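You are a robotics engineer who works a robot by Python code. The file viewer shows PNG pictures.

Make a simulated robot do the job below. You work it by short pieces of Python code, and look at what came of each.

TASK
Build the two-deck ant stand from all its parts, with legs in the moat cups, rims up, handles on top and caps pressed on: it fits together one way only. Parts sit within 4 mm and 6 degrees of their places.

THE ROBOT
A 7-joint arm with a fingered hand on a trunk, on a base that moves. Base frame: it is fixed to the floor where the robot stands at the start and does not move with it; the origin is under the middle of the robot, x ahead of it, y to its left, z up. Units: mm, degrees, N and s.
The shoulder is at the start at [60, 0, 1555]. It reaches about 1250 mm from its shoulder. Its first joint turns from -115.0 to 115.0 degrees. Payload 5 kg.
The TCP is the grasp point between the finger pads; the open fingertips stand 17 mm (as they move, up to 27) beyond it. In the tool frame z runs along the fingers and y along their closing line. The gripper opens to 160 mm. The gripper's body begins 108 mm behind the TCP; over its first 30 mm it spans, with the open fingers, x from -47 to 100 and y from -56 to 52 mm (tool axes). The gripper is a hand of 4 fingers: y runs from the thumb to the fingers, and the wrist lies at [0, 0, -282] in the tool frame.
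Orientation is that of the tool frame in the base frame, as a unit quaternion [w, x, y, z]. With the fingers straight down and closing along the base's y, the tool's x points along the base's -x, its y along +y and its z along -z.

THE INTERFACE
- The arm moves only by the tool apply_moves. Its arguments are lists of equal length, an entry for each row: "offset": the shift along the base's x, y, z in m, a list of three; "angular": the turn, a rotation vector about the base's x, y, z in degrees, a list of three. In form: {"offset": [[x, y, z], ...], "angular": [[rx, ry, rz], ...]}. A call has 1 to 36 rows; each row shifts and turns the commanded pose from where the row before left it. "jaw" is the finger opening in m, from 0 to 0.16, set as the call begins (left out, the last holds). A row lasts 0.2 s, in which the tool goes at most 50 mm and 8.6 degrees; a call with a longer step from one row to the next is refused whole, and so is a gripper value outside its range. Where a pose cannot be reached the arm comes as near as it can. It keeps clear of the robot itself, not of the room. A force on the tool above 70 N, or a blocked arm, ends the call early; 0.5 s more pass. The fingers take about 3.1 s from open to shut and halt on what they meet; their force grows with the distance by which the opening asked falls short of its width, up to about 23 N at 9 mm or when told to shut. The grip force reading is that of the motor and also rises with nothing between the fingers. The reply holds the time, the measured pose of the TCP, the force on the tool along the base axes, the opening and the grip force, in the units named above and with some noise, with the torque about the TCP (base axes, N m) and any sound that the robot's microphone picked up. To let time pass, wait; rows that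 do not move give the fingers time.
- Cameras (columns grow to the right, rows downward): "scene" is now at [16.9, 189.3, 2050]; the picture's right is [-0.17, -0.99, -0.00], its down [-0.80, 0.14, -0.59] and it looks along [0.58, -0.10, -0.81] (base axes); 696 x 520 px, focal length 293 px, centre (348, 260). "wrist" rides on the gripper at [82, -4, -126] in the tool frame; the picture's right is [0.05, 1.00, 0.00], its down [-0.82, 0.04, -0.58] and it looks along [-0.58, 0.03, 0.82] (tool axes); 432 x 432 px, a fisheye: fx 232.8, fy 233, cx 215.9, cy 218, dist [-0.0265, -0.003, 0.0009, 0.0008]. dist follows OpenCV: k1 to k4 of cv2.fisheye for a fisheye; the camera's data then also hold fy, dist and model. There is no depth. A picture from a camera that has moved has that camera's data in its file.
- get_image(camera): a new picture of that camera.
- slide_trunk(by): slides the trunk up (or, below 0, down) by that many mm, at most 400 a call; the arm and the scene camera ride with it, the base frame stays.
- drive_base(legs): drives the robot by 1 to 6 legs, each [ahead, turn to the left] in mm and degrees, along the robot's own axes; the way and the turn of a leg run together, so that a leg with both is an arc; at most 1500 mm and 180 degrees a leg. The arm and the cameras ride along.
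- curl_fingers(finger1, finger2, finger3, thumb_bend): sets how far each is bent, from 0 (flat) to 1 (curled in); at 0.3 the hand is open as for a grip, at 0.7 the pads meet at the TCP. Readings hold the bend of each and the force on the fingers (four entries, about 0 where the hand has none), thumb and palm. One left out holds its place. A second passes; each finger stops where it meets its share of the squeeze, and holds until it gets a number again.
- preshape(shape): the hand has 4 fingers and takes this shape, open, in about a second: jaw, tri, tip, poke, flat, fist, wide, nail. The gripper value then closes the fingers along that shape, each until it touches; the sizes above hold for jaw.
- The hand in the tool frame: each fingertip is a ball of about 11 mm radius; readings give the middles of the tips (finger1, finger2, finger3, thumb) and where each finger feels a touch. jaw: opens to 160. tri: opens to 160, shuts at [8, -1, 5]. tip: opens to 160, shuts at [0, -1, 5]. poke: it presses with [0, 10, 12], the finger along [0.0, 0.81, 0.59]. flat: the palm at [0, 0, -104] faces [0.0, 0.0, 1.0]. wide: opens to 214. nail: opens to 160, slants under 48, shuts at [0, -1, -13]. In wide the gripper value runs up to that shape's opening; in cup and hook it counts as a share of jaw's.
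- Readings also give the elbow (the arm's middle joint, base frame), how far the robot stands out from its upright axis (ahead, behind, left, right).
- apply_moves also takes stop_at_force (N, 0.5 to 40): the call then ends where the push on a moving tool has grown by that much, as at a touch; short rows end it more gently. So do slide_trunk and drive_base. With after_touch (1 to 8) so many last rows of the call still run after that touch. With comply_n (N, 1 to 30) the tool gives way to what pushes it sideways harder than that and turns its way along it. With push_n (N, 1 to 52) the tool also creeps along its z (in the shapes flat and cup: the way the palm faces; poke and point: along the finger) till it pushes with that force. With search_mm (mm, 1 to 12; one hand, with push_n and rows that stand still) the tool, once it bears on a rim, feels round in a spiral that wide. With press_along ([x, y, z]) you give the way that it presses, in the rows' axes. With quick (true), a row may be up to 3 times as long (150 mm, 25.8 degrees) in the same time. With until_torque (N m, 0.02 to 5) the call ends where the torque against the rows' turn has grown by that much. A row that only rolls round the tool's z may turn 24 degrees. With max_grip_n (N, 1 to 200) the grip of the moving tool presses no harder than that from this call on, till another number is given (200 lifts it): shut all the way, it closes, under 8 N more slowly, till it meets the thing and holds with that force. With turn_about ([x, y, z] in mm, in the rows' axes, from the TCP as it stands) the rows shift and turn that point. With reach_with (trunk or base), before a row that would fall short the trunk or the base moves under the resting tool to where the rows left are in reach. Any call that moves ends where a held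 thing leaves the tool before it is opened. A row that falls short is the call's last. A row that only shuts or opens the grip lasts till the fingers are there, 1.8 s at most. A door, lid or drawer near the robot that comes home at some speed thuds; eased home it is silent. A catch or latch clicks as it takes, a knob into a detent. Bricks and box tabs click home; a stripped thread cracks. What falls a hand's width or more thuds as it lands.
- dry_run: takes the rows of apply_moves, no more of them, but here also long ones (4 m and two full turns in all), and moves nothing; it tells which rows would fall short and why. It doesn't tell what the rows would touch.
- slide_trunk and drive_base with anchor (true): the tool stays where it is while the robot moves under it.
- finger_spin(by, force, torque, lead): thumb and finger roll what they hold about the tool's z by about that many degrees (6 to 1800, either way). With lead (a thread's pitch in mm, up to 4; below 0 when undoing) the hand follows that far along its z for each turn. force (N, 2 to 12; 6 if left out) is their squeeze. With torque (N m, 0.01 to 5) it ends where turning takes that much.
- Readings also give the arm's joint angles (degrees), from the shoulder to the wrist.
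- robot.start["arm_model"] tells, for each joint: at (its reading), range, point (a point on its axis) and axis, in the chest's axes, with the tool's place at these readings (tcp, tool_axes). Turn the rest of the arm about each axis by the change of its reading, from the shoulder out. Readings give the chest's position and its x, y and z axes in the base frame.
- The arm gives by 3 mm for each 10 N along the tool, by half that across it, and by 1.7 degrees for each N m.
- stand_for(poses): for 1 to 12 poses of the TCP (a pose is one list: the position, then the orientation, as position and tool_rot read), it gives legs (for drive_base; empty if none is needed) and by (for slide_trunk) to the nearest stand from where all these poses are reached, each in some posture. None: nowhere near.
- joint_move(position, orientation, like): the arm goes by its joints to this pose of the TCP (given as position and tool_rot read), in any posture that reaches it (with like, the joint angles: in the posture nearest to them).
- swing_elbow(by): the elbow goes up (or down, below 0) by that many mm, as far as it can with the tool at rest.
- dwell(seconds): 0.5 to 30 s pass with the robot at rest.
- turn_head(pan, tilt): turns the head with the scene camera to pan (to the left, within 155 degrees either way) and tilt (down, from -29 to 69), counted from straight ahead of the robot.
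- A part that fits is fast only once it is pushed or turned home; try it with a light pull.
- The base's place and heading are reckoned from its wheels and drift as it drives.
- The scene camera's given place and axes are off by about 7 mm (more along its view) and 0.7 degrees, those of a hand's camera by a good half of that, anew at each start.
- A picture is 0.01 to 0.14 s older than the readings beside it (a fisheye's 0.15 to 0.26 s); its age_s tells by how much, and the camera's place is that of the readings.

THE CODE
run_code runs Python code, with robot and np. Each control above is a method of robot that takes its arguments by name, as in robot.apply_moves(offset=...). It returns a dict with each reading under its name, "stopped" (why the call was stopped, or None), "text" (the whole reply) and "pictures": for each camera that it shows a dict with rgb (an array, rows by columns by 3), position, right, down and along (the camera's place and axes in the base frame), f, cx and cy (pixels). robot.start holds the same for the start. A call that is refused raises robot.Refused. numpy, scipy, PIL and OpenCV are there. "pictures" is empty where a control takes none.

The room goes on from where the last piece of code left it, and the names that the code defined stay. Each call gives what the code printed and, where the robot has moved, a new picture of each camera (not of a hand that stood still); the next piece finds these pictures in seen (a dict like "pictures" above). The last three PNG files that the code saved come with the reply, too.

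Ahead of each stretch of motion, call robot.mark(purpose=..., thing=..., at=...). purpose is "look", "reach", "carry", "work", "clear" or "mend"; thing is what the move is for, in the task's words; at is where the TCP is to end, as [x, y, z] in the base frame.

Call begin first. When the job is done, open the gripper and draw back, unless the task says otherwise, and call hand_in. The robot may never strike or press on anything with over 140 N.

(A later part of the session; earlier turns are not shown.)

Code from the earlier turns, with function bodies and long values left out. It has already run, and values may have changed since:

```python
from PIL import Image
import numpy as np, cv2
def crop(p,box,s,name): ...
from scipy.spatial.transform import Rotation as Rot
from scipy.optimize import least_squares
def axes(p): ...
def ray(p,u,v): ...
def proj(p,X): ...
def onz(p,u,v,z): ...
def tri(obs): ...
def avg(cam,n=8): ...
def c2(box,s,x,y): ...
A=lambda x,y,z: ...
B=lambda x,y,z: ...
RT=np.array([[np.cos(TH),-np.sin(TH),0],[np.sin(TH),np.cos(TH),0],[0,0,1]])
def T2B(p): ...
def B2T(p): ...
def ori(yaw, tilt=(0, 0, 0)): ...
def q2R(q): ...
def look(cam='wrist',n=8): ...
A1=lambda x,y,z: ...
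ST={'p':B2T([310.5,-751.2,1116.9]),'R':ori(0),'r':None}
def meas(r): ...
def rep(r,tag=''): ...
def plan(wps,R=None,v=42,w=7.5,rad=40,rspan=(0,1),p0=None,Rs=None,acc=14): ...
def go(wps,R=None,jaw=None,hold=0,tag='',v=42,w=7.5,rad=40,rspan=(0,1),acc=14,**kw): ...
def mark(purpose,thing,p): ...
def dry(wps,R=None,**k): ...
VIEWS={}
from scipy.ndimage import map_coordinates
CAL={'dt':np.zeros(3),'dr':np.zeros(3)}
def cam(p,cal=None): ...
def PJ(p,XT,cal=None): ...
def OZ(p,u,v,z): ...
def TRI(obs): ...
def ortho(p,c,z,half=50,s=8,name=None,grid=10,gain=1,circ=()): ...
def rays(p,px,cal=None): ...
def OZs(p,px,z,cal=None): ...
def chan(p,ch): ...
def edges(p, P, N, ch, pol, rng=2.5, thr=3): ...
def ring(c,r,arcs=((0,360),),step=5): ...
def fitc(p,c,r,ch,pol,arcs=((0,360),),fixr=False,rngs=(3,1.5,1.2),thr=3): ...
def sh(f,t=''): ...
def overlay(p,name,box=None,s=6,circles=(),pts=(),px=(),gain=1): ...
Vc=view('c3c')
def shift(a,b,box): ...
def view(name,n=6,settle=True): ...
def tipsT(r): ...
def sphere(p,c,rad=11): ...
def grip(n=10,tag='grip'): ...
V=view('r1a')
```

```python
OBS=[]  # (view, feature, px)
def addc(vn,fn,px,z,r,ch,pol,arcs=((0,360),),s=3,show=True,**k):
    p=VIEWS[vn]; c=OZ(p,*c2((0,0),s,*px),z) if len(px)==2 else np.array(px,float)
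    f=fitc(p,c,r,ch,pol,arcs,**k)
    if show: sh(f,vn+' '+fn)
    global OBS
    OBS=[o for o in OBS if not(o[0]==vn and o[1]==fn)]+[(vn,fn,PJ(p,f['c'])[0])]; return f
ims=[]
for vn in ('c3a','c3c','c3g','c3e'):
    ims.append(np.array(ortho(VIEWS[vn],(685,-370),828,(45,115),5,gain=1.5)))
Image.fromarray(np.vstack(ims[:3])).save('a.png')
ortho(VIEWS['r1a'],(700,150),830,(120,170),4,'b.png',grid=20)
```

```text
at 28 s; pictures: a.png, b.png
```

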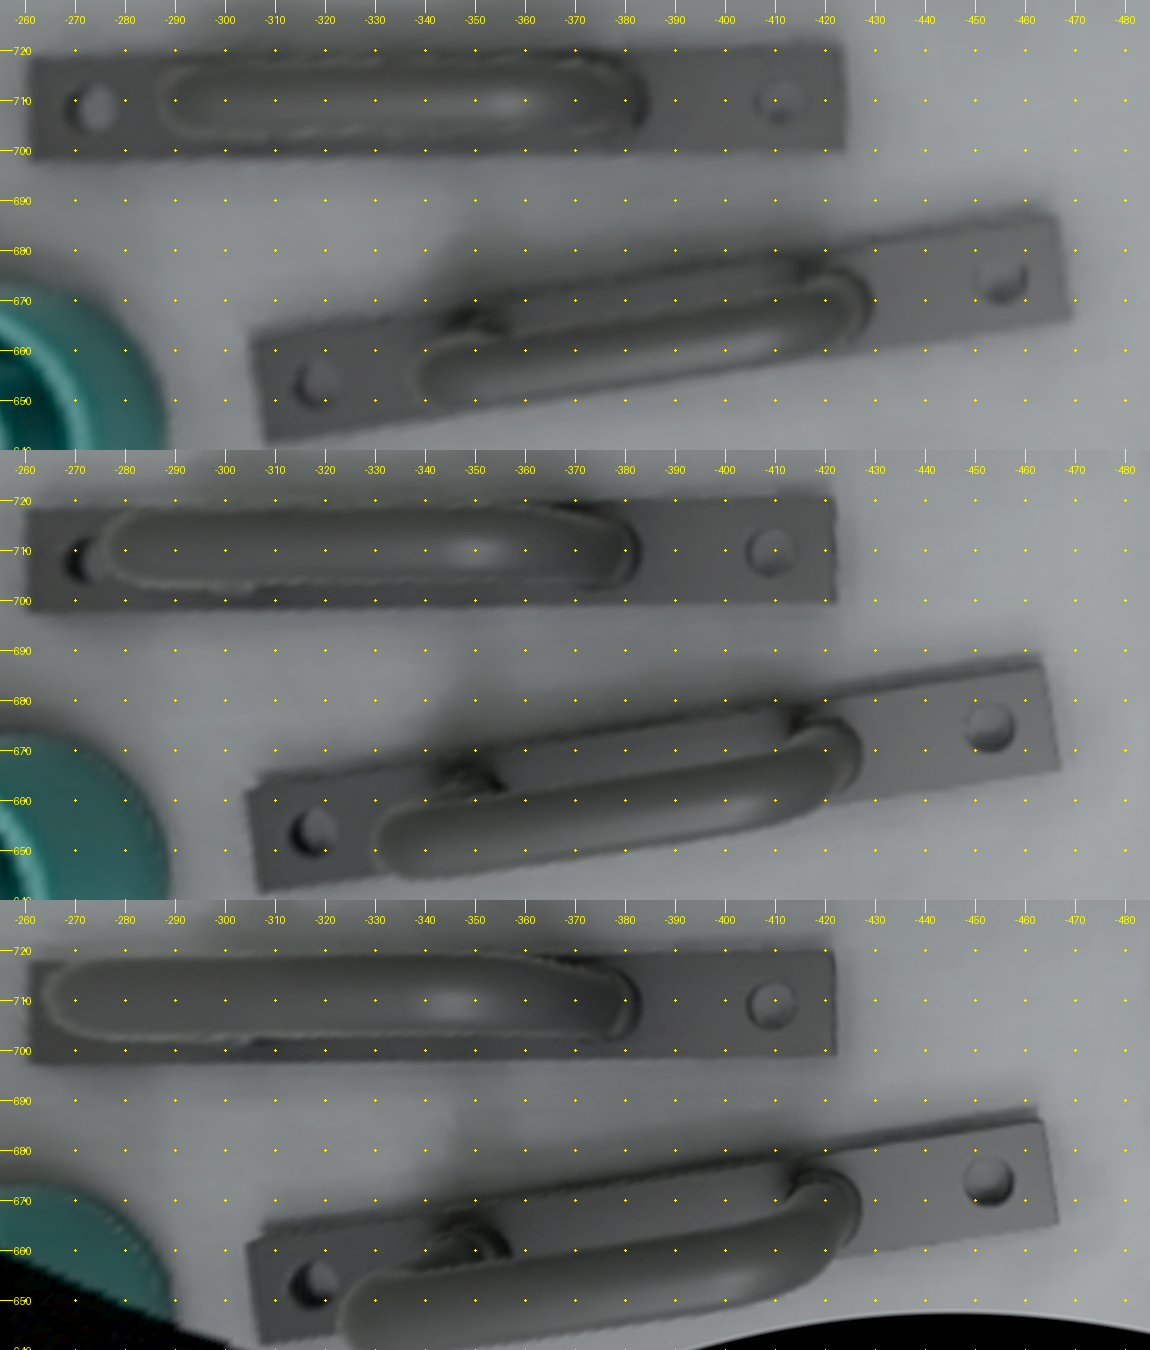

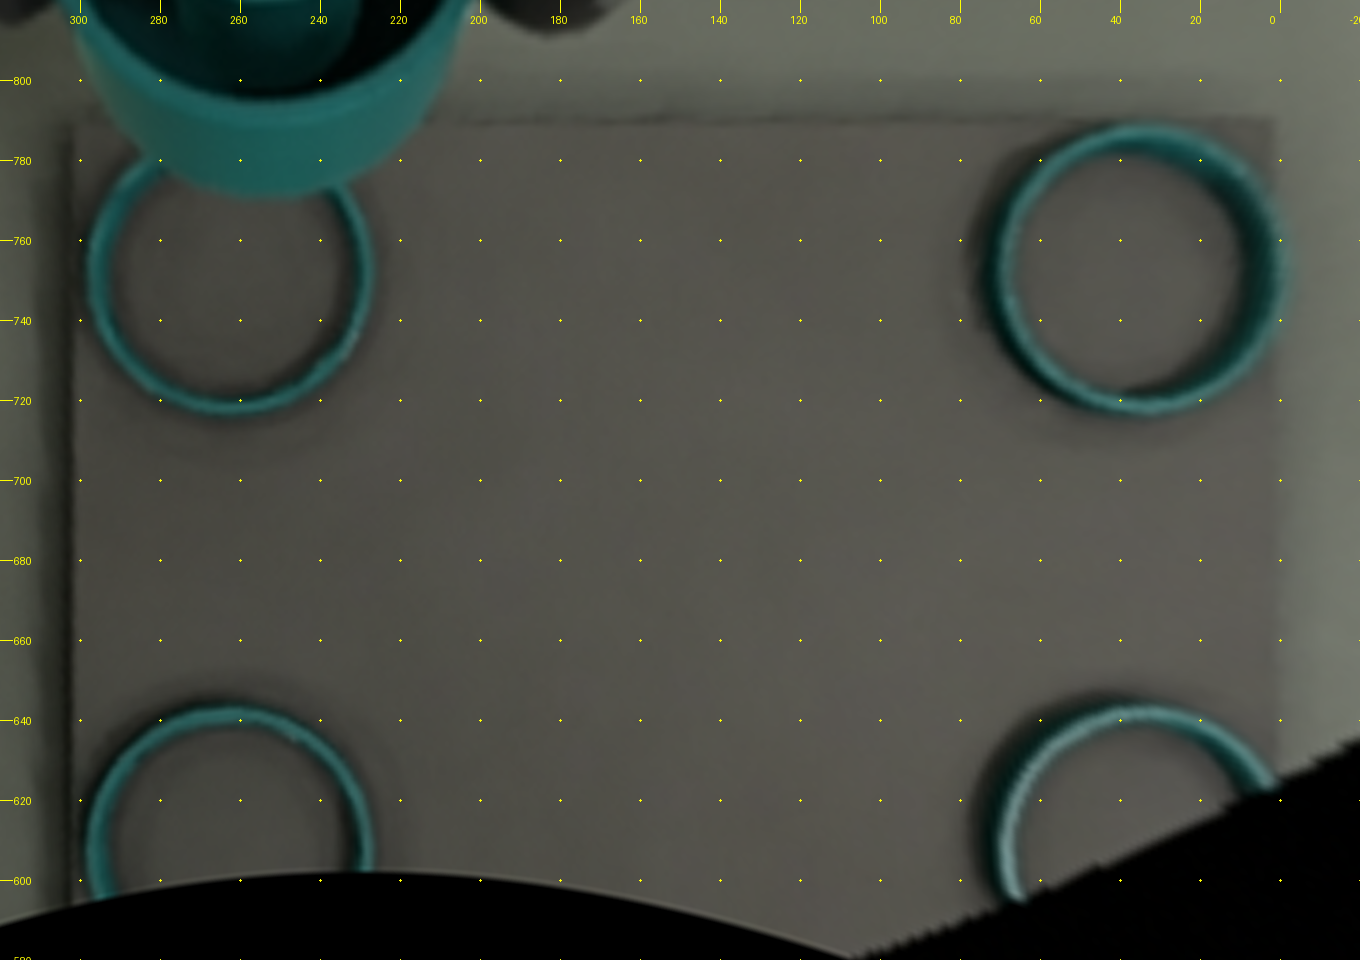

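```python
def bundle(feats,lag=(),prior=(2.3,.3),extra=None,verbose=True,apply=True):
    # feats: name -> dict(x0=(u,v,z,r) or (u,v,z), obs=[(viewname,px array)])
    names=list(feats); vns=sorted({vn for f in feats.values() for vn,_ in f['obs']})
    x0=[*CAL['dt'],*CAL['dr']]; idx={}
    for n in names: idx[n]=slice(len(x0),len(x0)+len(feats[n]['x0'])); x0+=list(feats[n]['x0'])
    vi={}
    for vn in vns: vi[vn]=slice(len(x0),len(x0)+3); x0+=[0,0,0]
    def res(x):
        cal={'dt':x[:3],'dr':x[3:6]}; out=[x[:3]/prior[0],x[3:6]/prior[1]]
        for vn in vns: out.append(x[vi[vn]]/(3 if vn in lag else .12))
        for n in names:
            f=x[idx[n]]
            for vn,px in feats[n]['obs']:
                p=VIEWS[vn]; sft=x[vi[vn]]
                if len(f)==3: out.append((PJ(p,f-sft,cal)[0]-px)/feats[n].get('sig',.4))
                else:
                    o,d=rays(p,px,cal); o=o+sft; t=(f[2]-o[2])/d[:,2]; X=o+d*t[:,None]
                    out.append((np.hypot(X[:,0]-f[0],X[:,1]-f[1])-f[3])/t*233/(.25*np.sqrt(max(1,len(px)/5))))
        if extra: out.append(np.array(extra({n:x[idx[n]] for n in names})))
        return np.concatenate(out)
    s=least_squares(res,np.array(x0,float),loss='soft_l1',f_scale=1.5); x=s.x; sd=np.sqrt(np.diag(np.linalg.pinv(s.jac.T@s.jac)))
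    if verbose:
        print('cost',round(s.cost,1),'dt',x[:3],sd[:3],'dr',x[3:6],sd[3:6])
        for n in names: print('  ',n,x[idx[n]],sd[idx[n]])
        print('  shifts',{vn:np.round(x[vi[vn]],2).tolist() for vn in vns if np.abs(x[vi[vn]]).max()>.15})
    if apply: CAL['dt'],CAL['dr']=x[:3].copy(),x[3:6].copy()
    for n in names: feats[n]['x0']=x[idx[n]].copy()
    return {n:x[idx[n]] for n in names}
FE={}
def addf(name,vn,c,r,ch,pol,arcs=((0,360),),show=True,**k):
    f=fitc(VIEWS[vn],c,r,ch,pol,arcs,**k)
    if show: sh(f,vn+' '+name)
    FE.setdefault(name,dict(x0=(*f['c'],f['r']),obs=[])); FE[name]['obs']=[o for o in FE[name]['obs'] if o[0]!=vn]+[(vn,f['px'])]; return f
def addp(name,vn,X):
    FE.setdefault(name,dict(x0=tuple(X),obs=[])); FE[name]['obs']=[o for o in FE[name]['obs'] if o[0]!=vn]+[(vn,PJ(VIEWS[vn],X)[0])]
# handle corners/holes read from the rectified pictures
def OP(i,x,y): return np.array([685+45-(y-450*i)/5,-370+115-x/5,828])
for i,vn,d in [(0,'c3a',dict(hA_r1=(846,44),hA_r2=(847,152),hA_l2=(27,160),hB_r2=(1074,320),hB_l2=(263,444),hB_l1=(249,333),hA1=(780,101),hB1=(1001,279),hB2=(317,384))),
               (1,'c3c',dict(hA_r1=(836,497),hA_r2=(838,604),hA_l2=(26,613),hB_r2=(1061,769),hB_l2=(258,892),hB_l1=(245,791),hA1=(770,552),hB1=(990,728),hB2=(313,833))),
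               (2,'c3g',dict(hA_r1=(835,950),hA_r2=(837,1055),hA_l2=(29,1065),hB_r2=(1060,1223),hB_l2=(260,1346),hB_l1=(245,1244),hA1=(772,1006),hB1=(989,1182),hB2=(314,1284)))]:
    for k,q in d.items(): addp(k,vn,OP(i,*q))
for vn in ('c3a','c3c','c3d'):
    c=(781.3,-432 if vn=='c3a' else -430,850)
    addf('cup3in',vn,c,26.5,'G',1); addf('cup3s',vn,c,11.7,'G',1); addf('cup3out',vn,c,29.3,'teal',-1,((-90,90),))
def ex(f):
    zs=[f[k][2] for k in f if k.startswith('h')]; return [(z-np.mean(zs))/.2 for z in zs]+[(np.mean(zs)-827.5)/1.2,(f['cup3in'][2]-f['cup3out'][2])/.3]
res=bundle(FE,lag=('c3a',),extra=ex,apply=False)
print(np.linalg.norm(res['hB1']-res['hB2']))
```

```text
c3a cup3in [780.9, -432.23, 850.0] r 26.45 rms 0.20 n 70
c3a cup3s [780.83, -432.08, 850.0] r 10.94 rms 0.24 n 69
c3a cup3out [780.93, -432.34, 850.0] r 29.92 rms 0.10 n 36
c3c cup3in [780.25, -430.1, 850.0] r 26.39 rms 0.15 n 72
c3c cup3s [780.5, -430.09, 850.0] r 11.37 rms 0.15 n 67
c3c cup3out [780.26, -430.17, 850.0] r 29.53 rms 0.09 n 36
c3d cup3in [781.23, -430.49, 850.0] r 26.53 rms 0.11 n 72
c3d cup3s [781.44, -430.41, 850.0] r 11.53 rms 0.16 n 69
c3d cup3out [781.09, -430.58, 850.0] r 29.63 rms 0.14 n 36
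cost 30.6 dt [ 0.11  0.25 -0.29] [2.3  2.05 1.75] dr [ 0.   -0.05 -0.06] [0.18 0.21 0.27]
   hA_r1 [ 720.53 -422.16  827.37] [2.4  2.36 1.11]
   hA_r2 [ 699.23 -422.54  827.38] [2.39 2.35 1.11]
   hA_l2 [ 697.29 -259.76  827.36] [2.56 2.67 1.11]
   hB_r2 [ 665.66 -467.47  827.37] [2.4  2.39 1.11]
   hB_l2 [ 640.96 -306.39  827.38] [2.51 2.54 1.11]
   hB_l1 [ 661.59 -303.6   827.39] [2.49 2.54 1.11]
   hA1 [ 709.3  -409.24  827.37] [2.39 2.36 1.11]
   hB1 [ 673.89 -453.14  827.38] [2.39 2.37 1.11]
   hB2 [ 653.13 -317.25  827.37] [2.48 2.5  1.11]
   cup3in [ 778.89 -430.46  853.57   25.84] [2.42 2.37 1.43 0.17]
   cup3s [ 778.22 -430.47  855.09   11.01] [2.44 2.37 1.51 0.1 ]
   cup3out [ 778.99 -430.54  853.24   29.  ] [2.43 2.38 1.41 0.2 ]
  shifts {'c3a': [-0.57, 2.26, -2.74], 'c3g': [0.27, -0.06, 0.0]}
137.47540336887738
at 28 s; pictures: none, as the robot has not moved
```

```python
V=VIEWS['r1a']
for z in (838,841):
    k=(1074-z)/244; C=lambda u,v:(692+(u-692)*k,251+(v-251)*k,z)
    a=fitc(V,C(752,263),32.5,'G',2,((55,305),)); b=fitc(V,C(752,34.5),32.5,'G',2); c=fitc(V,C(608,263),32.5,'G',2,((-90,90),)); d=fitc(V,C(608,34.5),32.5,'G',2,((-50,100),))
    for f in (a,b,c,d): sh(f)
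    sh(fitc(V,a['c'],31,'teal',1,((110,250),)),'inner near'); 
def incup(V,zrel=4):
    t=V['tcp']; c=OZ(V,212,202,t[2]+zrel)
    f=fitc(V,c,25.85,'G',1); g=fitc(V,f['c'],11,'G',1)
    # height from known radius
    hc=B2T(cam(V)['position'])[2]; z=hc-(hc-c[2])*25.85/f['r']; X=OZ(V,*PJ(V,f['c'])[0],z); Y=OZ(V,*PJ(V,g['c'])[0],z+1.5)
    print('cup rel tcp',f['c']-t,'r',round(f['r'],2),'rms',round(f['rms'],2),'| by radius',X-t,'socket',Y-t); return f['c']-t
incup(VIEWS['c3g']); off=incup(V)
t=V['tcp']+off
overlay(V,'a.png',(160,90,270,250),7,circles=[(t,29),(t-[0,0,30],29),(a['c'],a['r'])],gain=1.4)
```

```text
[750.32, 262.23, 838.0] r 33.25 rms 0.19 n 45
 [750.69, 41.24, 838.0] r 33.33 rms 0.24 n 69
 [610.24, 262.43, 838.0] r 33.34 rms 0.21 n 36
 [609.83, 40.76, 838.0] r 33.57 rms 0.15 n 30
inner near [749.71, 261.84, 838.0] r 30.62 rms 0.14 n 28
 [749.56, 262.1, 841.0] r 32.82 rms 0.18 n 45
 [749.92, 43.89, 841.0] r 32.91 rms 0.24 n 70
 [611.29, 262.32, 841.0] r 32.87 rms 0.21 n 36
 [610.87, 43.44, 841.0] r 33.14 rms 0.15 n 30
inner near [749.01, 261.7, 841.0] r 30.28 rms 0.15 n 28
cup rel tcp [-5.85 -3.53  4.  ] r 25.76 rms 0.12 | by radius [-5.57 -3.52  3.57] socket [-6.3  -3.55  5.07]
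cup rel tcp [-5.1  -2.79  4.  ] r 25.96 rms 0.17 | by radius [-5.43 -2.79  4.52] socket [-6.12 -2.73  6.02]
at 28 s; pictures: a.png
```

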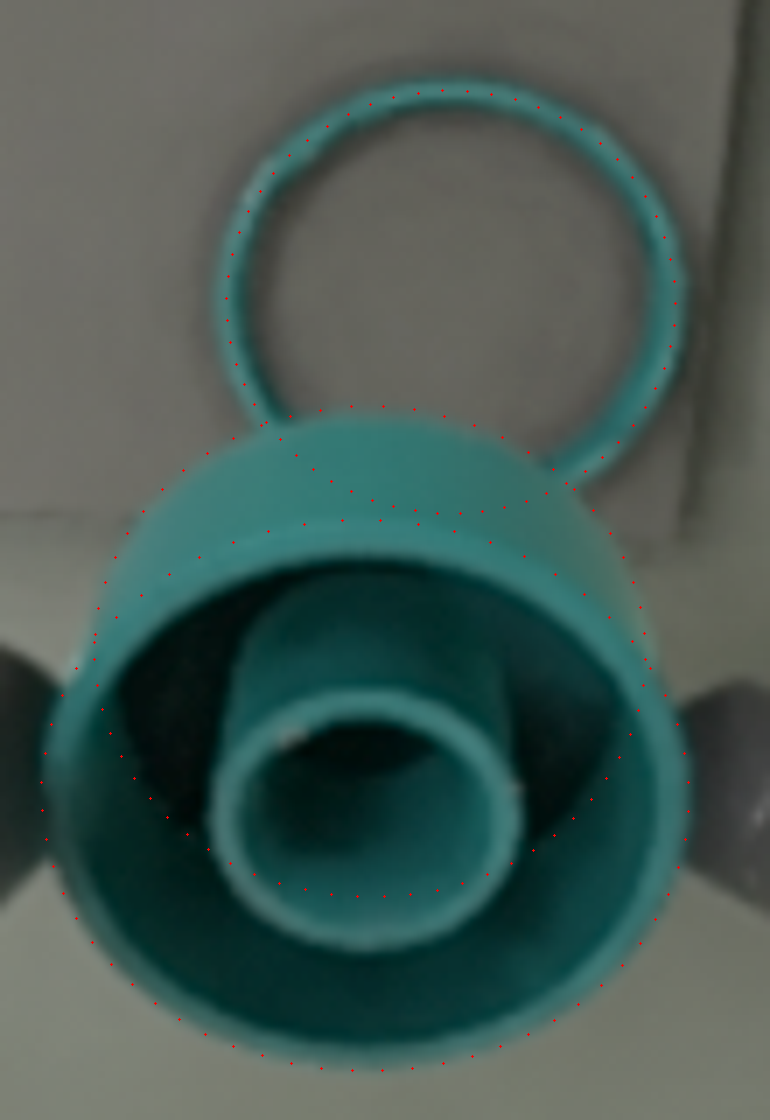

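```python
for k,p in VIEWS.items():
    if 'tcp' in p: print(k,(T2B(p['tcp'])-p['position'])@axes(p),p['r']['position'],p['position'])
def sync(V=None):
    ST['p']=meas(ST['r'])[0]
sync()
r=go([[755,265,876]])
V=view('r1b'); rep(V['r']); off=incup(V); t=V['tcp']+off
for z in (838,841): 
    a=fitc(V,(750,262,z),33,'G',2,((110,250),)); sh(a); sh(fitc(V,(750,262,z),33.3-(z-838)*.15,'G',2,((110,250),),fixr=True))
overlay(V,'a.png',(150,110,280,260),7,circles=[(t,29),(t-[0,0,30],29),(a['c'],a['r'])],gain=1.4)
```

```text
c3c [  0.19  -5.58 149.4 ] [665.6, -596.4, 899.0] [ 585.2 -582.7 1024.3]
c3d [  0.47  -6.36 148.81] [668.1, -593.1, 842.1] [ 588.1 -580.4  967.1]
c3e [ -0.92  -5.59 148.63] [668.2, -592.2, 842.3] [ 588.2 -577.3  966.8]
c3f [  0.59  -4.29 150.02] [668.7, -591.8, 849.5] [ 586.9 -578.2  974.6]
c3g [  0.58  -4.29 150.02] [668.7, -591.8, 849.5] [ 586.9 -578.2  974.6]
r1a [ -0.18  -4.69 150.89] [810.6, 77.3, 948.8] [ 728.7   91.7 1074.8]
 t 29.1 stop None | pos [754.01 266.88 878.4 ] cmd [755. 265. 876.] rerr [-0.11 -0.01 -0.06] | F [ 0.08  0.53 -0.8 ] M [-7. 29. 10.] | w 54.2 g 9.5 [0.0, 8.8, 0.0, 0.1, 8.9, 0.0]
    ['touch: [-, [-0.8, 29.3, 5.8], -, [0.9, -29.6, 4.0]]', "joints allow a turn about the tool's z of: [40.0, -340.0]"]
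 t 29.6 stop None | pos [754.06 267.1  878.8 ] cmd [755. 265. 876.] rerr [-0.11 -0.01 -0.06] | F [0.2  0.46 0.2 ] M [-20.  -4. -10.] | w 54.2 g 9.8 [0.1, 8.9, 0.0, 0.1, 8.9, 0.0]
    ['mean force: [0.0, -0.74, -0.35]', 'touch: [-, [-1.1, 28.7, 5.6], -, [0.7, -29.0, 4.4]]']
cup rel tcp [-4.96 -3.89  4.  ] r 25.58 rms 0.15 | by radius [-4.15 -3.88  2.74] socket [-4.84 -3.82  4.24]
 [750.55, 263.25, 838.0] r 33.06 rms 0.29 n 23
 [750.8, 263.27, 838.0] r 33.30 rms 0.25 n 25
 [748.76, 263.08, 841.0] r 32.12 rms 0.26 n 22
 [749.58, 263.22, 841.0] r 32.85 rms 0.26 n 24
at 30 s; pictures: scene, wrist, a.png
```

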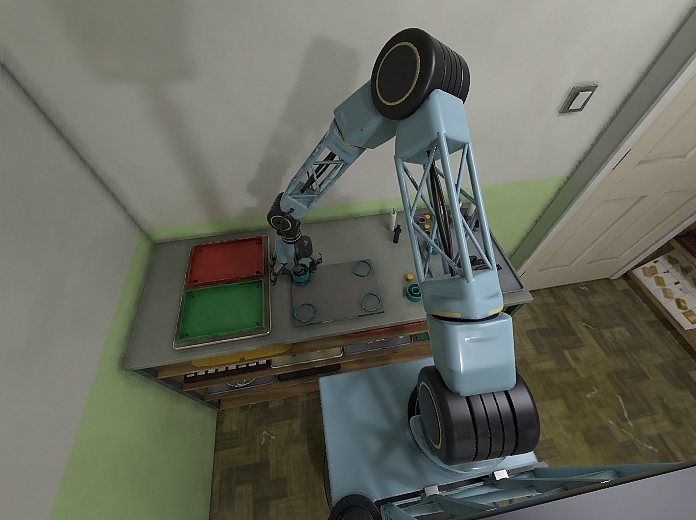

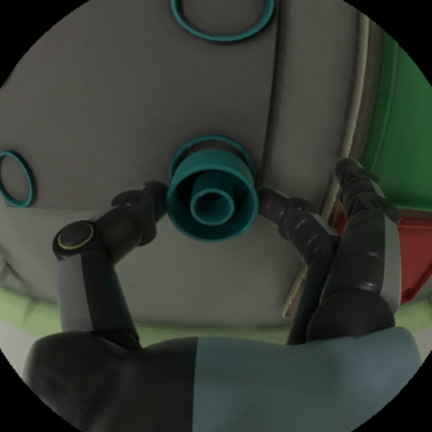

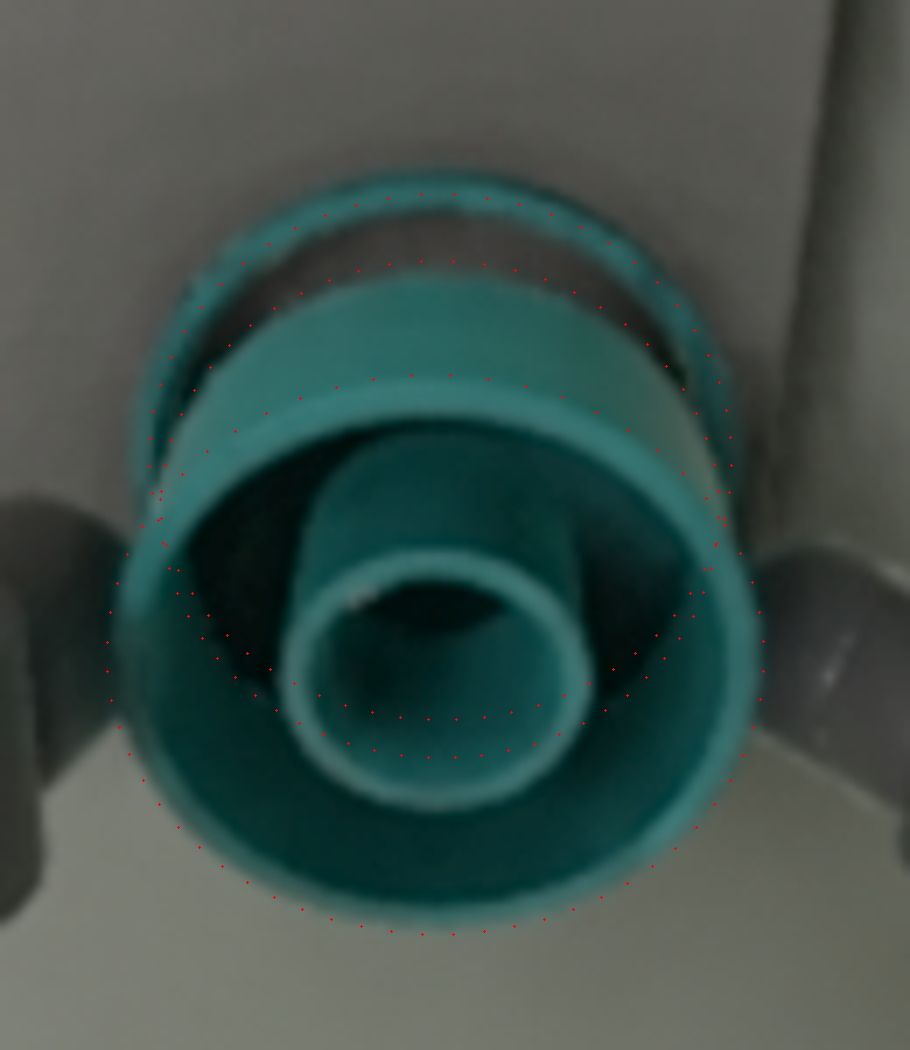

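```python
CT=np.array([0.2,-4.9,150.0])
def ctcp(p): return B2T(np.array(p['position'])+axes(p)@CT)
for k,p in VIEWS.items():
    if 'tcp' in p: print(k,'cmd',p['cmd'][0],'read',p['tcp'],'cam',ctcp(p),'dr',np.degrees(Rot.from_matrix(RT.T@axes(p)@axes(Vc).T@RT).as_rotvec()),p['r']['chest position'])
```

```text
c3c cmd [ 781. -432.  900.] read [ 781.19 -434.12  899.  ] cam [ 782.09 -434.06  898.9 ] dr [ 0. -0. -0.] [147.2, -33.8, 1224.3]
c3d cmd [ 782.5 -431.   839. ] read [ 782.9  -430.34  842.1 ] cam [ 784.79 -430.52  841.98] dr [ 0.3  -0.18 -0.01] [146.1, -34.2, 1226.5]
c3e cmd [ 782.5 -431.   839. ] read [ 782.8  -429.44  842.3 ] cam [ 784.09 -428.25  841.58] dr [-0.06 -0.13  0.  ] [146.1, -34.0, 1226.5]
c3f cmd [ 782.5 -430.   849. ] read [ 783.19 -428.94  849.5 ] cam [ 782.7  -429.36  849.17] dr [ 0.06  0.03 -0.13] [146.3, -34.3, 1226.5]
c3g cmd [ 782.5 -430.   849. ] read [ 783.19 -428.94  849.5 ] cam [ 782.7  -429.35  849.17] dr [ 0.06  0.02 -0.13] [146.3, -34.3, 1226.5]
r1a cmd [772. 255. 950.] read [773.33 254.97 948.8 ] cam [772.62 255.31 949.41] dr [-0.03 -0.01  0.01] [146.7, -34.1, 1224.9]
r1b cmd [755. 265. 876.] read [754.06 267.1  878.8 ] cam [754.67 266.35 877.54] dr [-0.01 -0.03 -0.07] [146.2, -34.2, 1224.7]
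at 30 s; pictures: none, as the robot has not moved
```

```python
ST['p']=np.array([754.3,266.0,877.6])
def down(dz,dxy=(0,0),f=3,step=4,first=None,tag='down',**kw):
    rows=[]
    if first: rows.append([dxy[0],dxy[1],-first]); dz-=first
    elif np.hypot(*dxy)>0: rows.append([dxy[0],dxy[1],-min(step,dz)]); dz-=min(step,dz)
    n=int(np.ceil(dz/step)); rows+=[[0,0,-dz/n]]*n if n else []
    r=robot.apply_moves(offset=[(T2B(x)/1000).tolist() for x in rows],angular=[[0,0,0]]*len(rows),stop_at_force=f,**kw)
    ST['p']=ST['p']+np.sum(rows,0); ST['r']=r
    if r['stopped']: ST['p'][2]=meas(r)[0][2]
    rep(r,tag); return r
r=down(28,(0.9,0),f=3,first=4)
V=view('r1c'); rep(V['r']); off=incup(V); t=V['tcp']+off
sh(fitc(V,(750.5,263,838),33.3,'G',2,((120,240),),fixr=True)); print(t)
crop(V,(140,120,290,270),7,'a.png')
```

```text
down t 31.1 stop stopped in row 5: the force on the tool changed by as much as was asked; the commanded pose now lies on the row's line, as far along as the tool got | pos [754.13 268.14 867.1 ] cmd [755.2 266.  867.1] rerr [0.11 0.01 0.17] | F [-0.18 -0.55  0.9 ] M [22. -5. 30.] | w 54.2 g 10.2 [0.1, 9.2, 0.1, 0.0, 9.7, 0.0]
    ['touch: [-, [-0.6, 28.8, 7.0], -, [0.3, -30.0, 3.7]]', "joints allow a turn about the tool's z of: [40.0, -340.0]", "stopped in row 5: the force on the tool changed by as much as was asked; the commanded pose now lies on the row's line, as far along as the tool got"]
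 t 31.6 stop None | pos [754.13 268.14 867.1 ] cmd [755.2 266.  867.1] rerr [0.   0.   0.06] | F [-0.05 -0.22  1.  ] M [ 58. -28. -10.] | w 54.2 g 9.8 [0.0, 9.2, 0.1, 0.0, 9.6, 0.0]
    ['mean force: [-0.56, -0.08, 1.26]', 'touch: [-, [-0.8, 29.8, 5.8], -, [1.3, -30.1, 4.3]]']
cup rel tcp [-4.98 -4.1   4.  ] r 26.1 rms 0.22 | by radius [-5.7  -4.12  5.14] socket [-6.6  -4.08  6.64]
 [750.92, 263.23, 838.0] r 33.30 rms 0.24 n 19
[749.16 264.04 871.1 ]
at 32 s; pictures: scene, wrist, a.png
```

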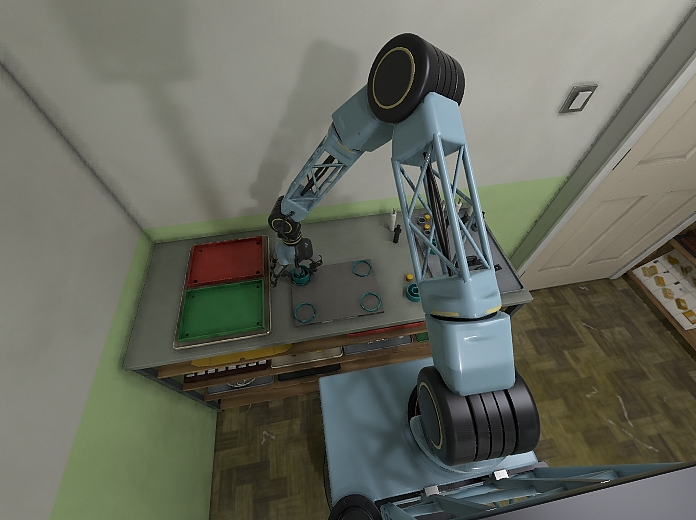

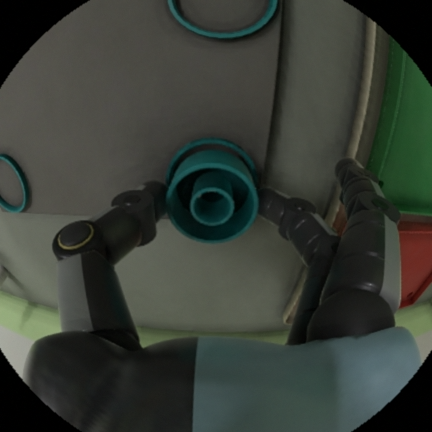

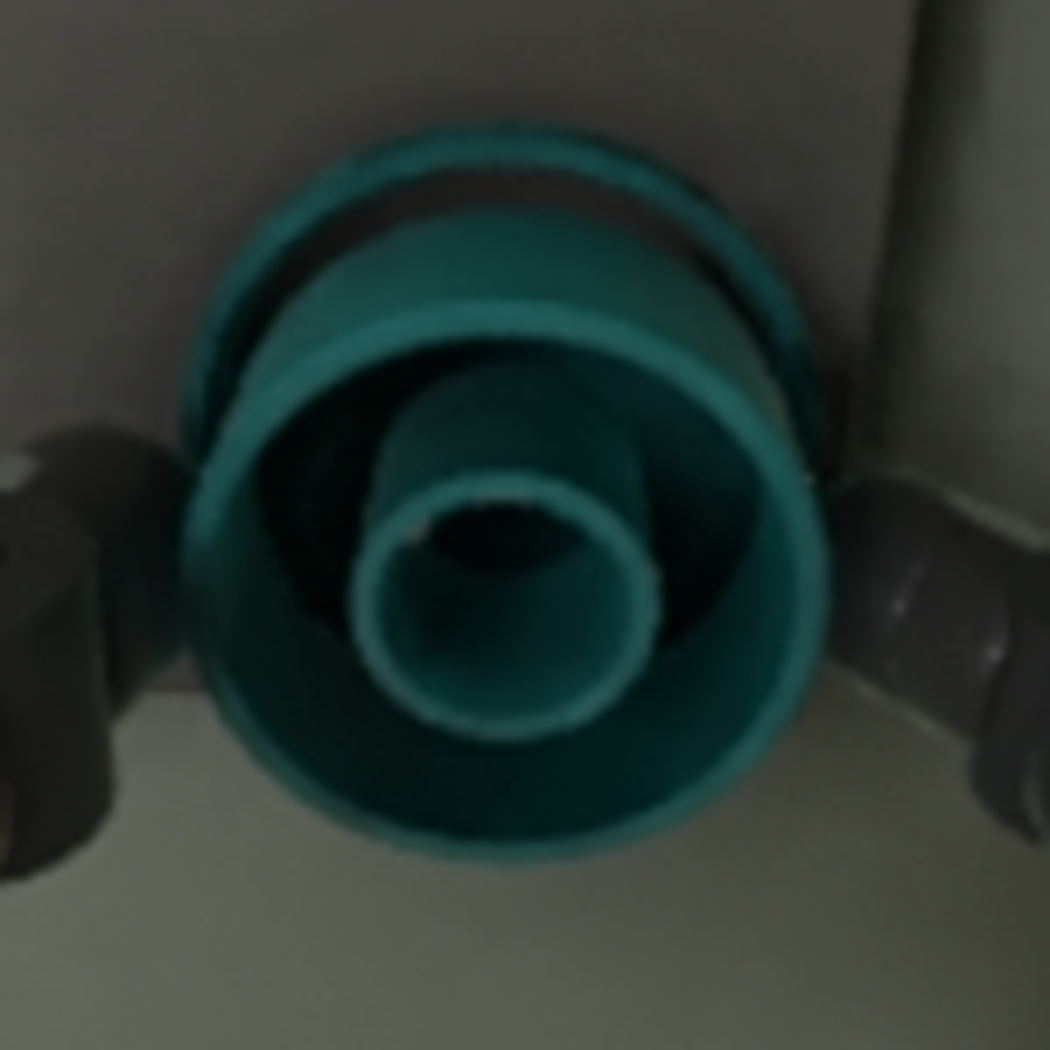

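```python
def frame(tilt):  # tilt=(a,b): axis leans a deg toward +u, b deg toward +v
    ax=np.array([np.tan(np.radians(tilt[0])),np.tan(np.radians(tilt[1])),1.]); ax/=np.linalg.norm(ax)
    e1=np.cross([0,1,0],ax); e1/=np.linalg.norm(e1); return e1,np.cross(ax,e1),ax
def elem(p,e,q):
    c=np.array([q['u'],q['v'],q['z']]); e1,e2,ax=frame((q['a'],q['b'])); g=lambda x:(x(q) if callable(x) else q[x] if isinstance(x,str) else x)
    o=B2T(cam(p)['position'])
    if e['t']=='c':   # arcs measured from the direction pointing away from the camera
        al=B2T(p['along']); a0=np.degrees(np.arctan2(*(e.get('ref',(c-o))[[1,0]]))) if 'a0' not in e else e['a0']
        t=np.radians(a0+np.concatenate([np.arange(a,b+.1,e.get('step',6)) for a,b in e.get('arcs',((0,354),))])); N=np.outer(np.cos(t),e1)+np.outer(np.sin(t),e2)
        return c+ax*g(e['h'])+g(e['r'])*N,N,np.cross(ax,N)
    hs=np.linspace(g(e['h'][0]),g(e['h'][1]),e.get('n',12)); d=o-c; d-=ax*(d@ax); L=np.linalg.norm(d); d/=L; r=g(e['r']); w=np.cross(ax,d); cs=r/L
    Ps=[];Ns=[]
    for s in e.get('sides',(1,-1)):
        N=d*cs+s*w*np.sqrt(1-cs*cs); Ps.append(c+np.outer(hs,ax)+r*N); Ns.append(np.tile(N,(len(hs),1)))
    P=np.vstack(Ps); return P,np.vstack(Ns),np.tile(ax,(len(P),1))
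def search(p,P,N,T,ch,pol,rng,thr):
    I=chan(p,ch); a=PJ(p,P); t=PJ(p,P+T*.3)-a; n=np.stack([t[:,1],-t[:,0]],1); n/=np.linalg.norm(n,axis=1)[:,None]
    n*=np.sign(np.sum(n*(PJ(p,P+N*.3)-a),1))[:,None]
    s=np.arange(-rng-1,rng+1.01,.125); pts=a[:,None]+s[None,:,None]*n[:,None]
    Y=map_coordinates(I,[pts[...,1],pts[...,0]],order=3,mode='nearest')
    g=(Y[:,8:]-Y[:,:-8]) if pol!=2 else (2*Y[:,8:-8]-Y[:,:-16]-Y[:,16:]); ss=s[4:-4] if pol!=2 else s[8:-8]
    g=np.abs(g) if pol==0 else g*(1 if pol==2 else pol)
    i=g.argmax(1); ok=(i>0)&(i<g.shape[1]-1)&(g.max(1)>thr)
    return a+ss[i][:,None]*n,n,ok
def fitm(views,els,q0,free,prior=None,rngs=(3,2,1.3),name=None,gain=1.6,tag='',shifts=None,quiet=False):
    views=views if isinstance(views,list) else [views]; elss=els if isinstance(els[0],list) else [els]*len(views)
    q=dict(a=0.,b=0.); q.update(q0); q00=dict(q); prior=prior or {}
    for rng in rngs:
        M=[(p,e,*search(p,*elem(p,e,q),e['ch'],e['pol'],rng,e.get('thr',2.5))) for p,es in zip(views,elss) for e in es]
        def res(x):
            qq=dict(q); qq.update(zip(free,x))
            return np.concatenate([np.sum((PJ(p,elem(p,e,qq)[0])-m)*n,1)[ok]*e.get('w',1) for p,e,m,n,ok in M]+[[ (qq[k]-q00[k])/sg*.6 for k,sg in prior.items()]])
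        s=least_squares(res,[q[k] for k in free],loss='cauchy',f_scale=.4); q.update(zip(free,s.x))
    sd=np.sqrt(np.diag(np.linalg.pinv(s.jac.T@s.jac)))*.6
    if not quiet: print(tag,' '.join('%s=%.2f(%.2f)'%(k,q[k],d) for k,d in zip(free,sd)),'med %.2f'%np.median(np.abs(s.fun)),[int(m[4].sum()) for m in M])
    if name:
        ims=[overlay(p,None,pts=[elem(p,e,q)[0] for pp,e,*_ in M if pp is p],px=[m[ok] for pp,e,m,n,ok in M if pp is p],gain=gain) for p in views]
        H=min(i.height for i in ims); ims=[i.resize((int(i.width*H/i.height),H)) for i in ims]; Image.fromarray(np.hstack([np.array(i) for i in ims])).save(name)
    return q
C_=lambda r,h,ch,pol,arcs=None,**k:dict(t='c',r=r,h=h,ch=ch,pol=pol,**({'arcs':arcs} if arcs else {}),**k)
S_=lambda r,h0,h1,ch,pol,**k:dict(t='s',r=r,h=(h0,h1),ch=ch,pol=pol,**k)
cupE=[C_('ri',0,'G',1),C_('rs','hs','G',1),C_('ro',0,'teal',-1,((-70,70),)),C_('ro',lambda q:-q['H'],'teal',-1,((125,235),))]
for vn in ('c3c','c3d'):
    q=fitm(VIEWS[vn],cupE,dict(u=779,v=-430.4,z=853.3,ri=25.85,rs=11.05,hs=1.5,ro=29,H=29),['u','v','ri','rs','hs','ro','H'],tag=vn)
CUP={k:q[k] for k in ('ri','rs','hs','ro','H')}
for vn in ('c3g','r1a','r1b','r1c'):
    t=ctcp(VIEWS[vn]); q=fitm(VIEWS[vn],cupE,dict(u=t[0]-5.3,v=t[1]-3.2,z=t[2]+4,**CUP),['u','v','z','a','b'],tag=vn,name='a.png'); print('   rel',np.array([q['u'],q['v'],q['z']])-t)
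ringE=lambda a:[C_('ri',0,'teal',1,a),C_('rm',0,'G',2,a)]
for vn,a in (('r1a',((60,300),)),('r1b',((120,240),)),('r1c',((120,240),))):
    for z in (838,841): fitm(VIEWS[vn],[C_('rm',0,'G',2,a)],dict(u=750,v=263,z=z,rm=33.3*(1074-z)/236),['u','v'],tag=vn+' %d'%z)
```

```text
c3c u=778.74(0.11) v=-430.28(0.07) ri=25.89(0.08) rs=11.12(0.08) hs=0.51(0.35) ro=28.97(0.15) H=26.53(1.25) med 0.10 [60, 59, 24, 19]
c3d u=779.01(0.09) v=-430.62(0.06) ri=25.78(0.06) rs=11.17(0.07) hs=0.30(0.20) ro=28.69(0.14) H=26.92(0.75) med 0.17 [60, 60, 24, 19]
c3g u=777.42(0.14) v=-432.48(0.07) z=853.42(0.24) a=0.18(0.28) b=0.15(0.38) med 0.16 [60, 60, 24, 19]
   rel [-5.28 -3.13  4.25]
r1a u=767.59(0.15) v=252.21(0.07) z=953.89(0.25) a=0.75(0.29) b=0.10(0.39) med 0.17 [60, 60, 24, 18]
   rel [-5.04 -3.1   4.48]
r1b u=749.52(0.15) v=263.27(0.07) z=882.22(0.25) a=0.80(0.29) b=0.23(0.41) med 0.17 [57, 60, 24, 19]
   rel [-5.15 -3.08  4.68]
r1c u=749.12(0.15) v=264.10(0.07) z=870.83(0.25) a=-2.07(0.31) b=0.07(0.41) med 0.18 [57, 60, 24, 19]
   rel [-5.53 -3.23  4.74]
r1a 838 u=750.33(0.20) v=262.19(0.16) med 0.15 [40]
r1a 841 u=749.58(0.20) v=262.04(0.16) med 0.15 [40]
r1b 838 u=750.81(0.24) v=263.14(0.31) med 0.34 [20]
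r1b 841 u=749.61(0.23) v=263.19(0.34) med 0.34 [20]
r1c 838 u=750.95(0.17) v=263.47(0.31) med 0.24 [20]
r1c 841 u=749.68(0.17) v=263.46(0.36) med 0.35 [21]
at 32 s; pictures: a.png
```

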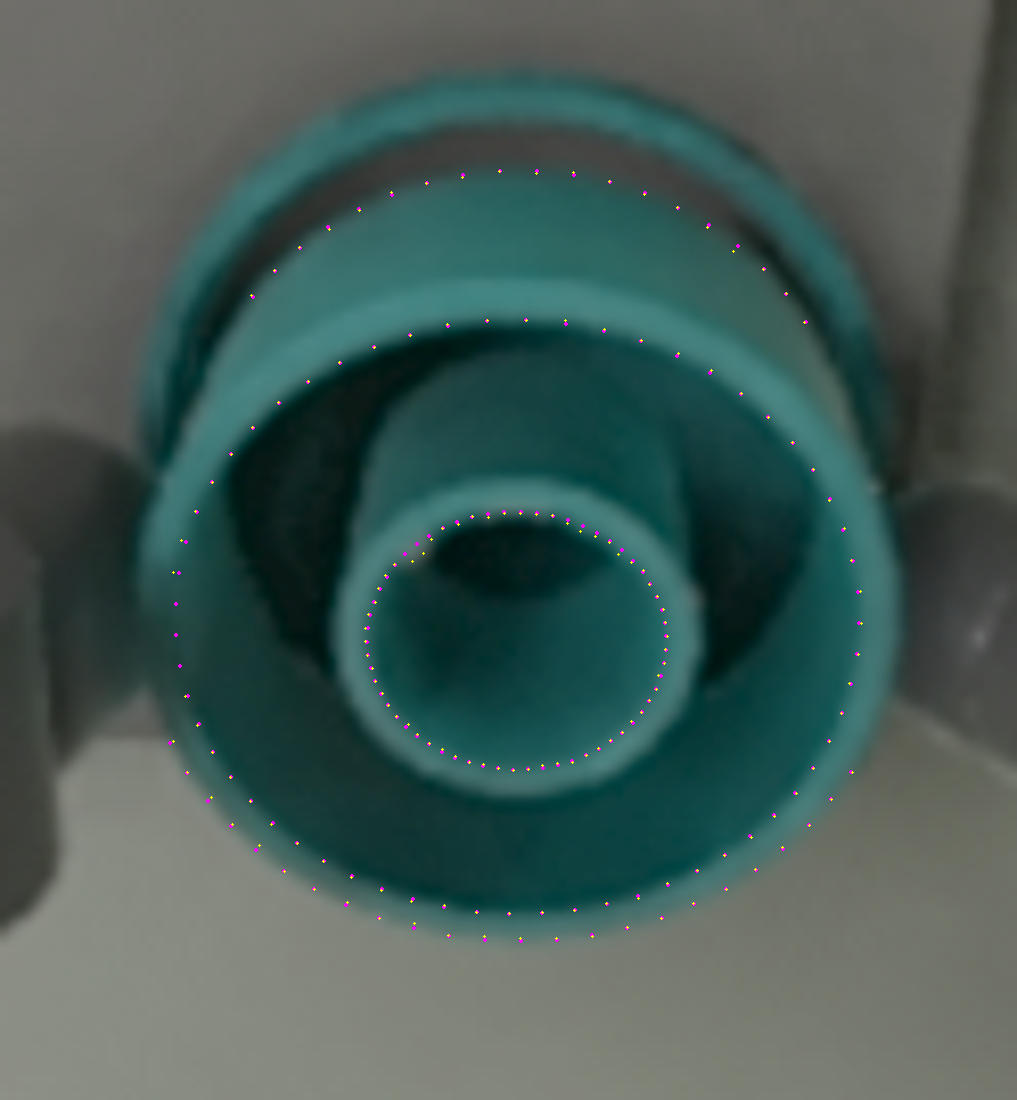

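```python
def rows(rs,f=None,tag='',ang=None,**kw):
    if f: kw['stop_at_force']=f
    r=robot.apply_moves(offset=[(T2B(x)/1000).tolist() for x in rs],angular=[T2B(a).tolist() for a in ang] if ang else [[0,0,0]]*len(rs),**kw)
    ST['p']=ST['p']+np.sum(rs,0); ST['r']=r
    if r['stopped']: ST['p'][2]=meas(r)[0][2]
    rep(r,tag); return r
r=rows([[-0.6,-0.3,1.5],[-0.8,-0.3,0]]+[[0,0,-3]]*6,f=3.5)
V=view('r1d'); rep(V['r']); t=ctcp(V)
q=fitm(V,cupE[:3],dict(u=t[0]-5.3,v=t[1]-3.2,z=t[2]+4.5,**CUP),['u','v','z','a','b']); print('   rel',np.array([q['u'],q['v'],q['z']])-t)
fitm(V,[C_('rm',0,'G',2,((120,240),))],dict(u=749.5,v=263,z=842,rm=32.7),['u','v'])
crop(V,(140,120,290,270),7,'a.png')
```

```text
t 33.4 stop stopped in row 7: the force on the tool changed by as much as was asked; the commanded pose now lies on the row's line, as far along as the tool got | pos [754.25 265.81 861.6 ] cmd [753.8 265.4 861.6] rerr [-0.01  0.11  0.06] | F [-0.76 -0.27  0.7 ] M [ -7.  29. -40.] | w 54.0 g 9.8 [0.1, 9.6, 0.0, 0.0, 9.8, 0.0]
    ['touch: [-, [-0.6, 29.6, 5.6], -, [0.7, -28.8, 3.7]]', "joints allow a turn about the tool's z of: [40.0, -340.0]", "stopped in row 7: the force on the tool changed by as much as was asked; the commanded pose now lies on the row's line, as far along as the tool got"]
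 t 33.9 stop None | pos [754.23 265.91 861.6 ] cmd [753.8 265.4 861.6] rerr [-0.01  0.11  0.06] | F [-0.43  0.11 -0.9 ] M [-9. 39.  0.] | w 54.0 g 10.0 [0.0, 9.6, 0.0, 0.0, 9.8, 0.1]
    ['mean force: [0.06, 0.03, 0.32]', 'touch: [-, [-0.8, 30.0, 5.8], -, [1.0, -28.8, 4.6]]']
 u=749.61(0.30) v=263.51(0.08) z=865.62(0.49) a=0.90(0.52) b=0.51(0.46) med 0.15 [59, 60, 24]
   rel [-5.2  -2.75  4.81]
 u=750.45(0.20) v=264.03(0.32) med 0.23 [18]
at 34 s; pictures: scene, wrist, a.png
```

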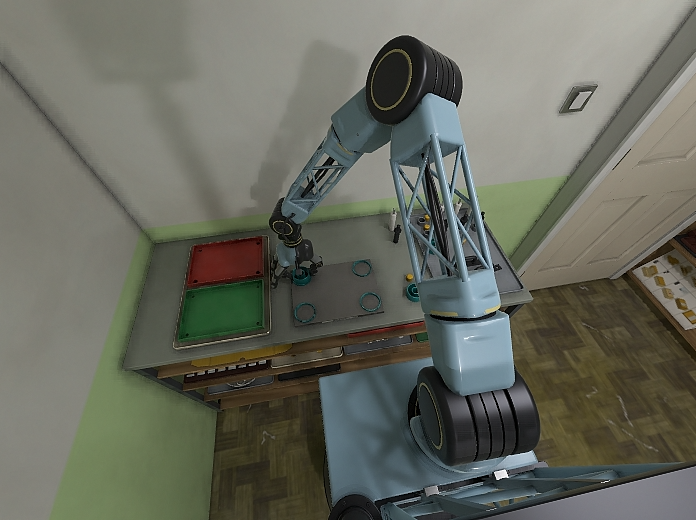

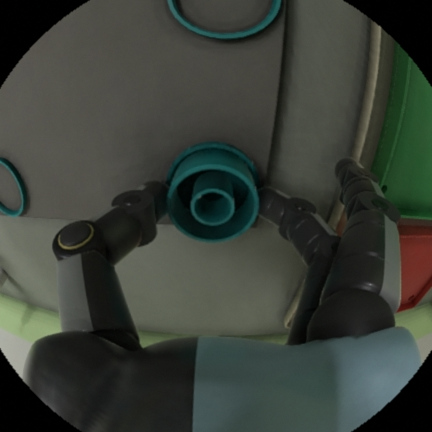

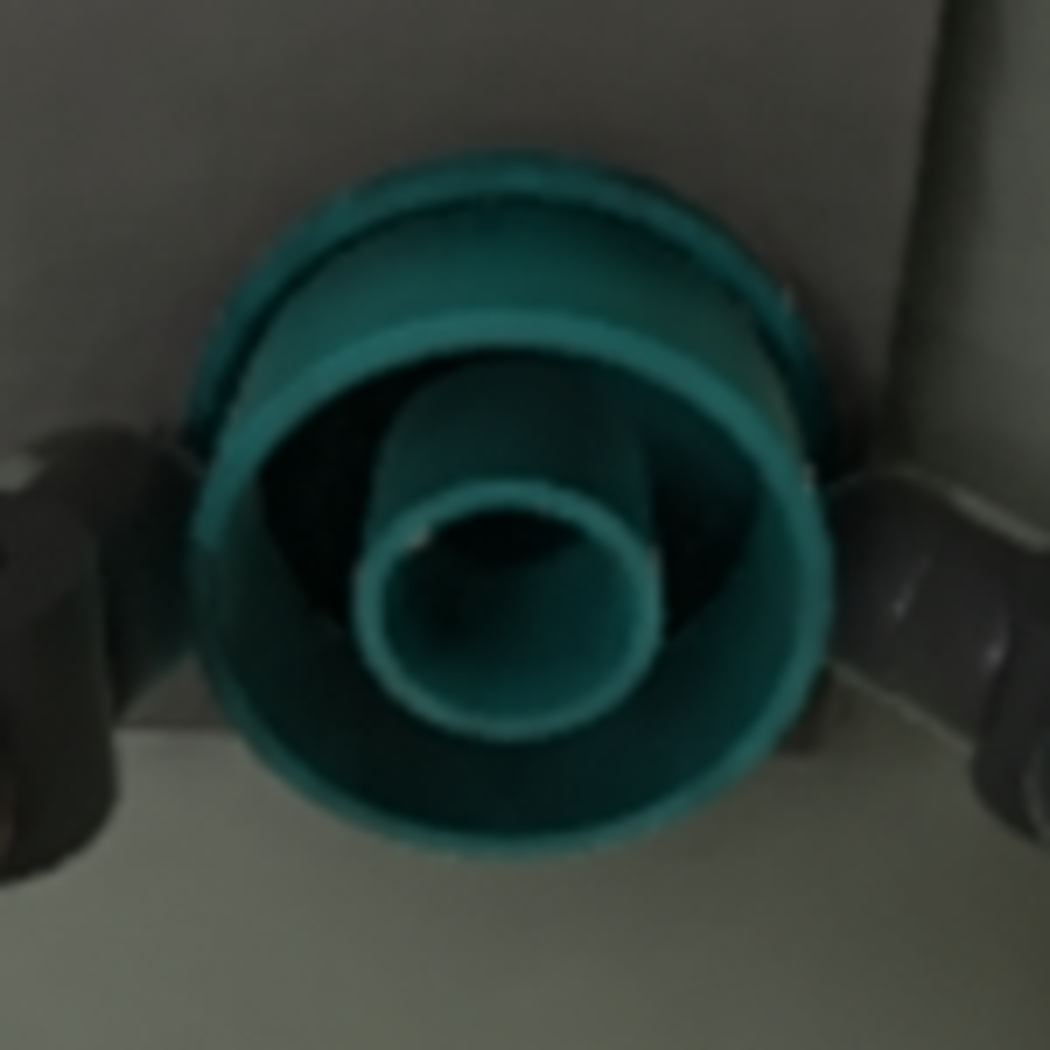

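```python
def release(jaw,tag='open'):
    r=robot.apply_moves(offset=[[0,0,0]],angular=[[0,0,0]],jaw=jaw/1000); ST['r']=r; rep(r,tag); return r
mark('clear','moat cup',ST['p']+[0,0,50])
release(76)
mark('reach','moat cup',[619,-118,847])
p=ST['p']
r=go([p+[0,0,65],[619,-118,935],[619,-118,895]],R=ori(25),rad=50,rspan=(.1,.9))
V=view('c0a'); crop(V,(0,0,432,432),3,'a.png')
c=OZ(V,221,176,851); print(c)
```

```text
open t 35.6 stop None | pos [754.33 265.93 861.6 ] cmd [753.8 265.4 861.6] rerr [-0.01  0.11  0.06] | F [-0.07  0.29 -0.4 ] M [-13. -34.   0.] | w 75.6 g 0.0 [0.0, 0.1, 0.0, 0.0, 0.0, 0.0]
    ['mean force: [-0.18, -0.26, 0.19]', "joints allow a turn about the tool's z of: [40.0, -340.0]"]
 t 39.1 stop None | pos [ 619.1  -116.53  895.3 ] cmd [ 619. -118.  895.] rerr [ 0.15 -0.07  0.09] | F [ 0.64  0.35 -0.9 ] M [-24.  15.   0.] | w 75.5 g 0.1 [0.0, 0.0, 0.0, 0.1, 0.0, 0.0]
    ["joints allow a turn about the tool's z of: [100.0, -290.0]"]
[ 615.12 -115.86  851.  ]
at 40 s; pictures: scene, wrist, a.png
```

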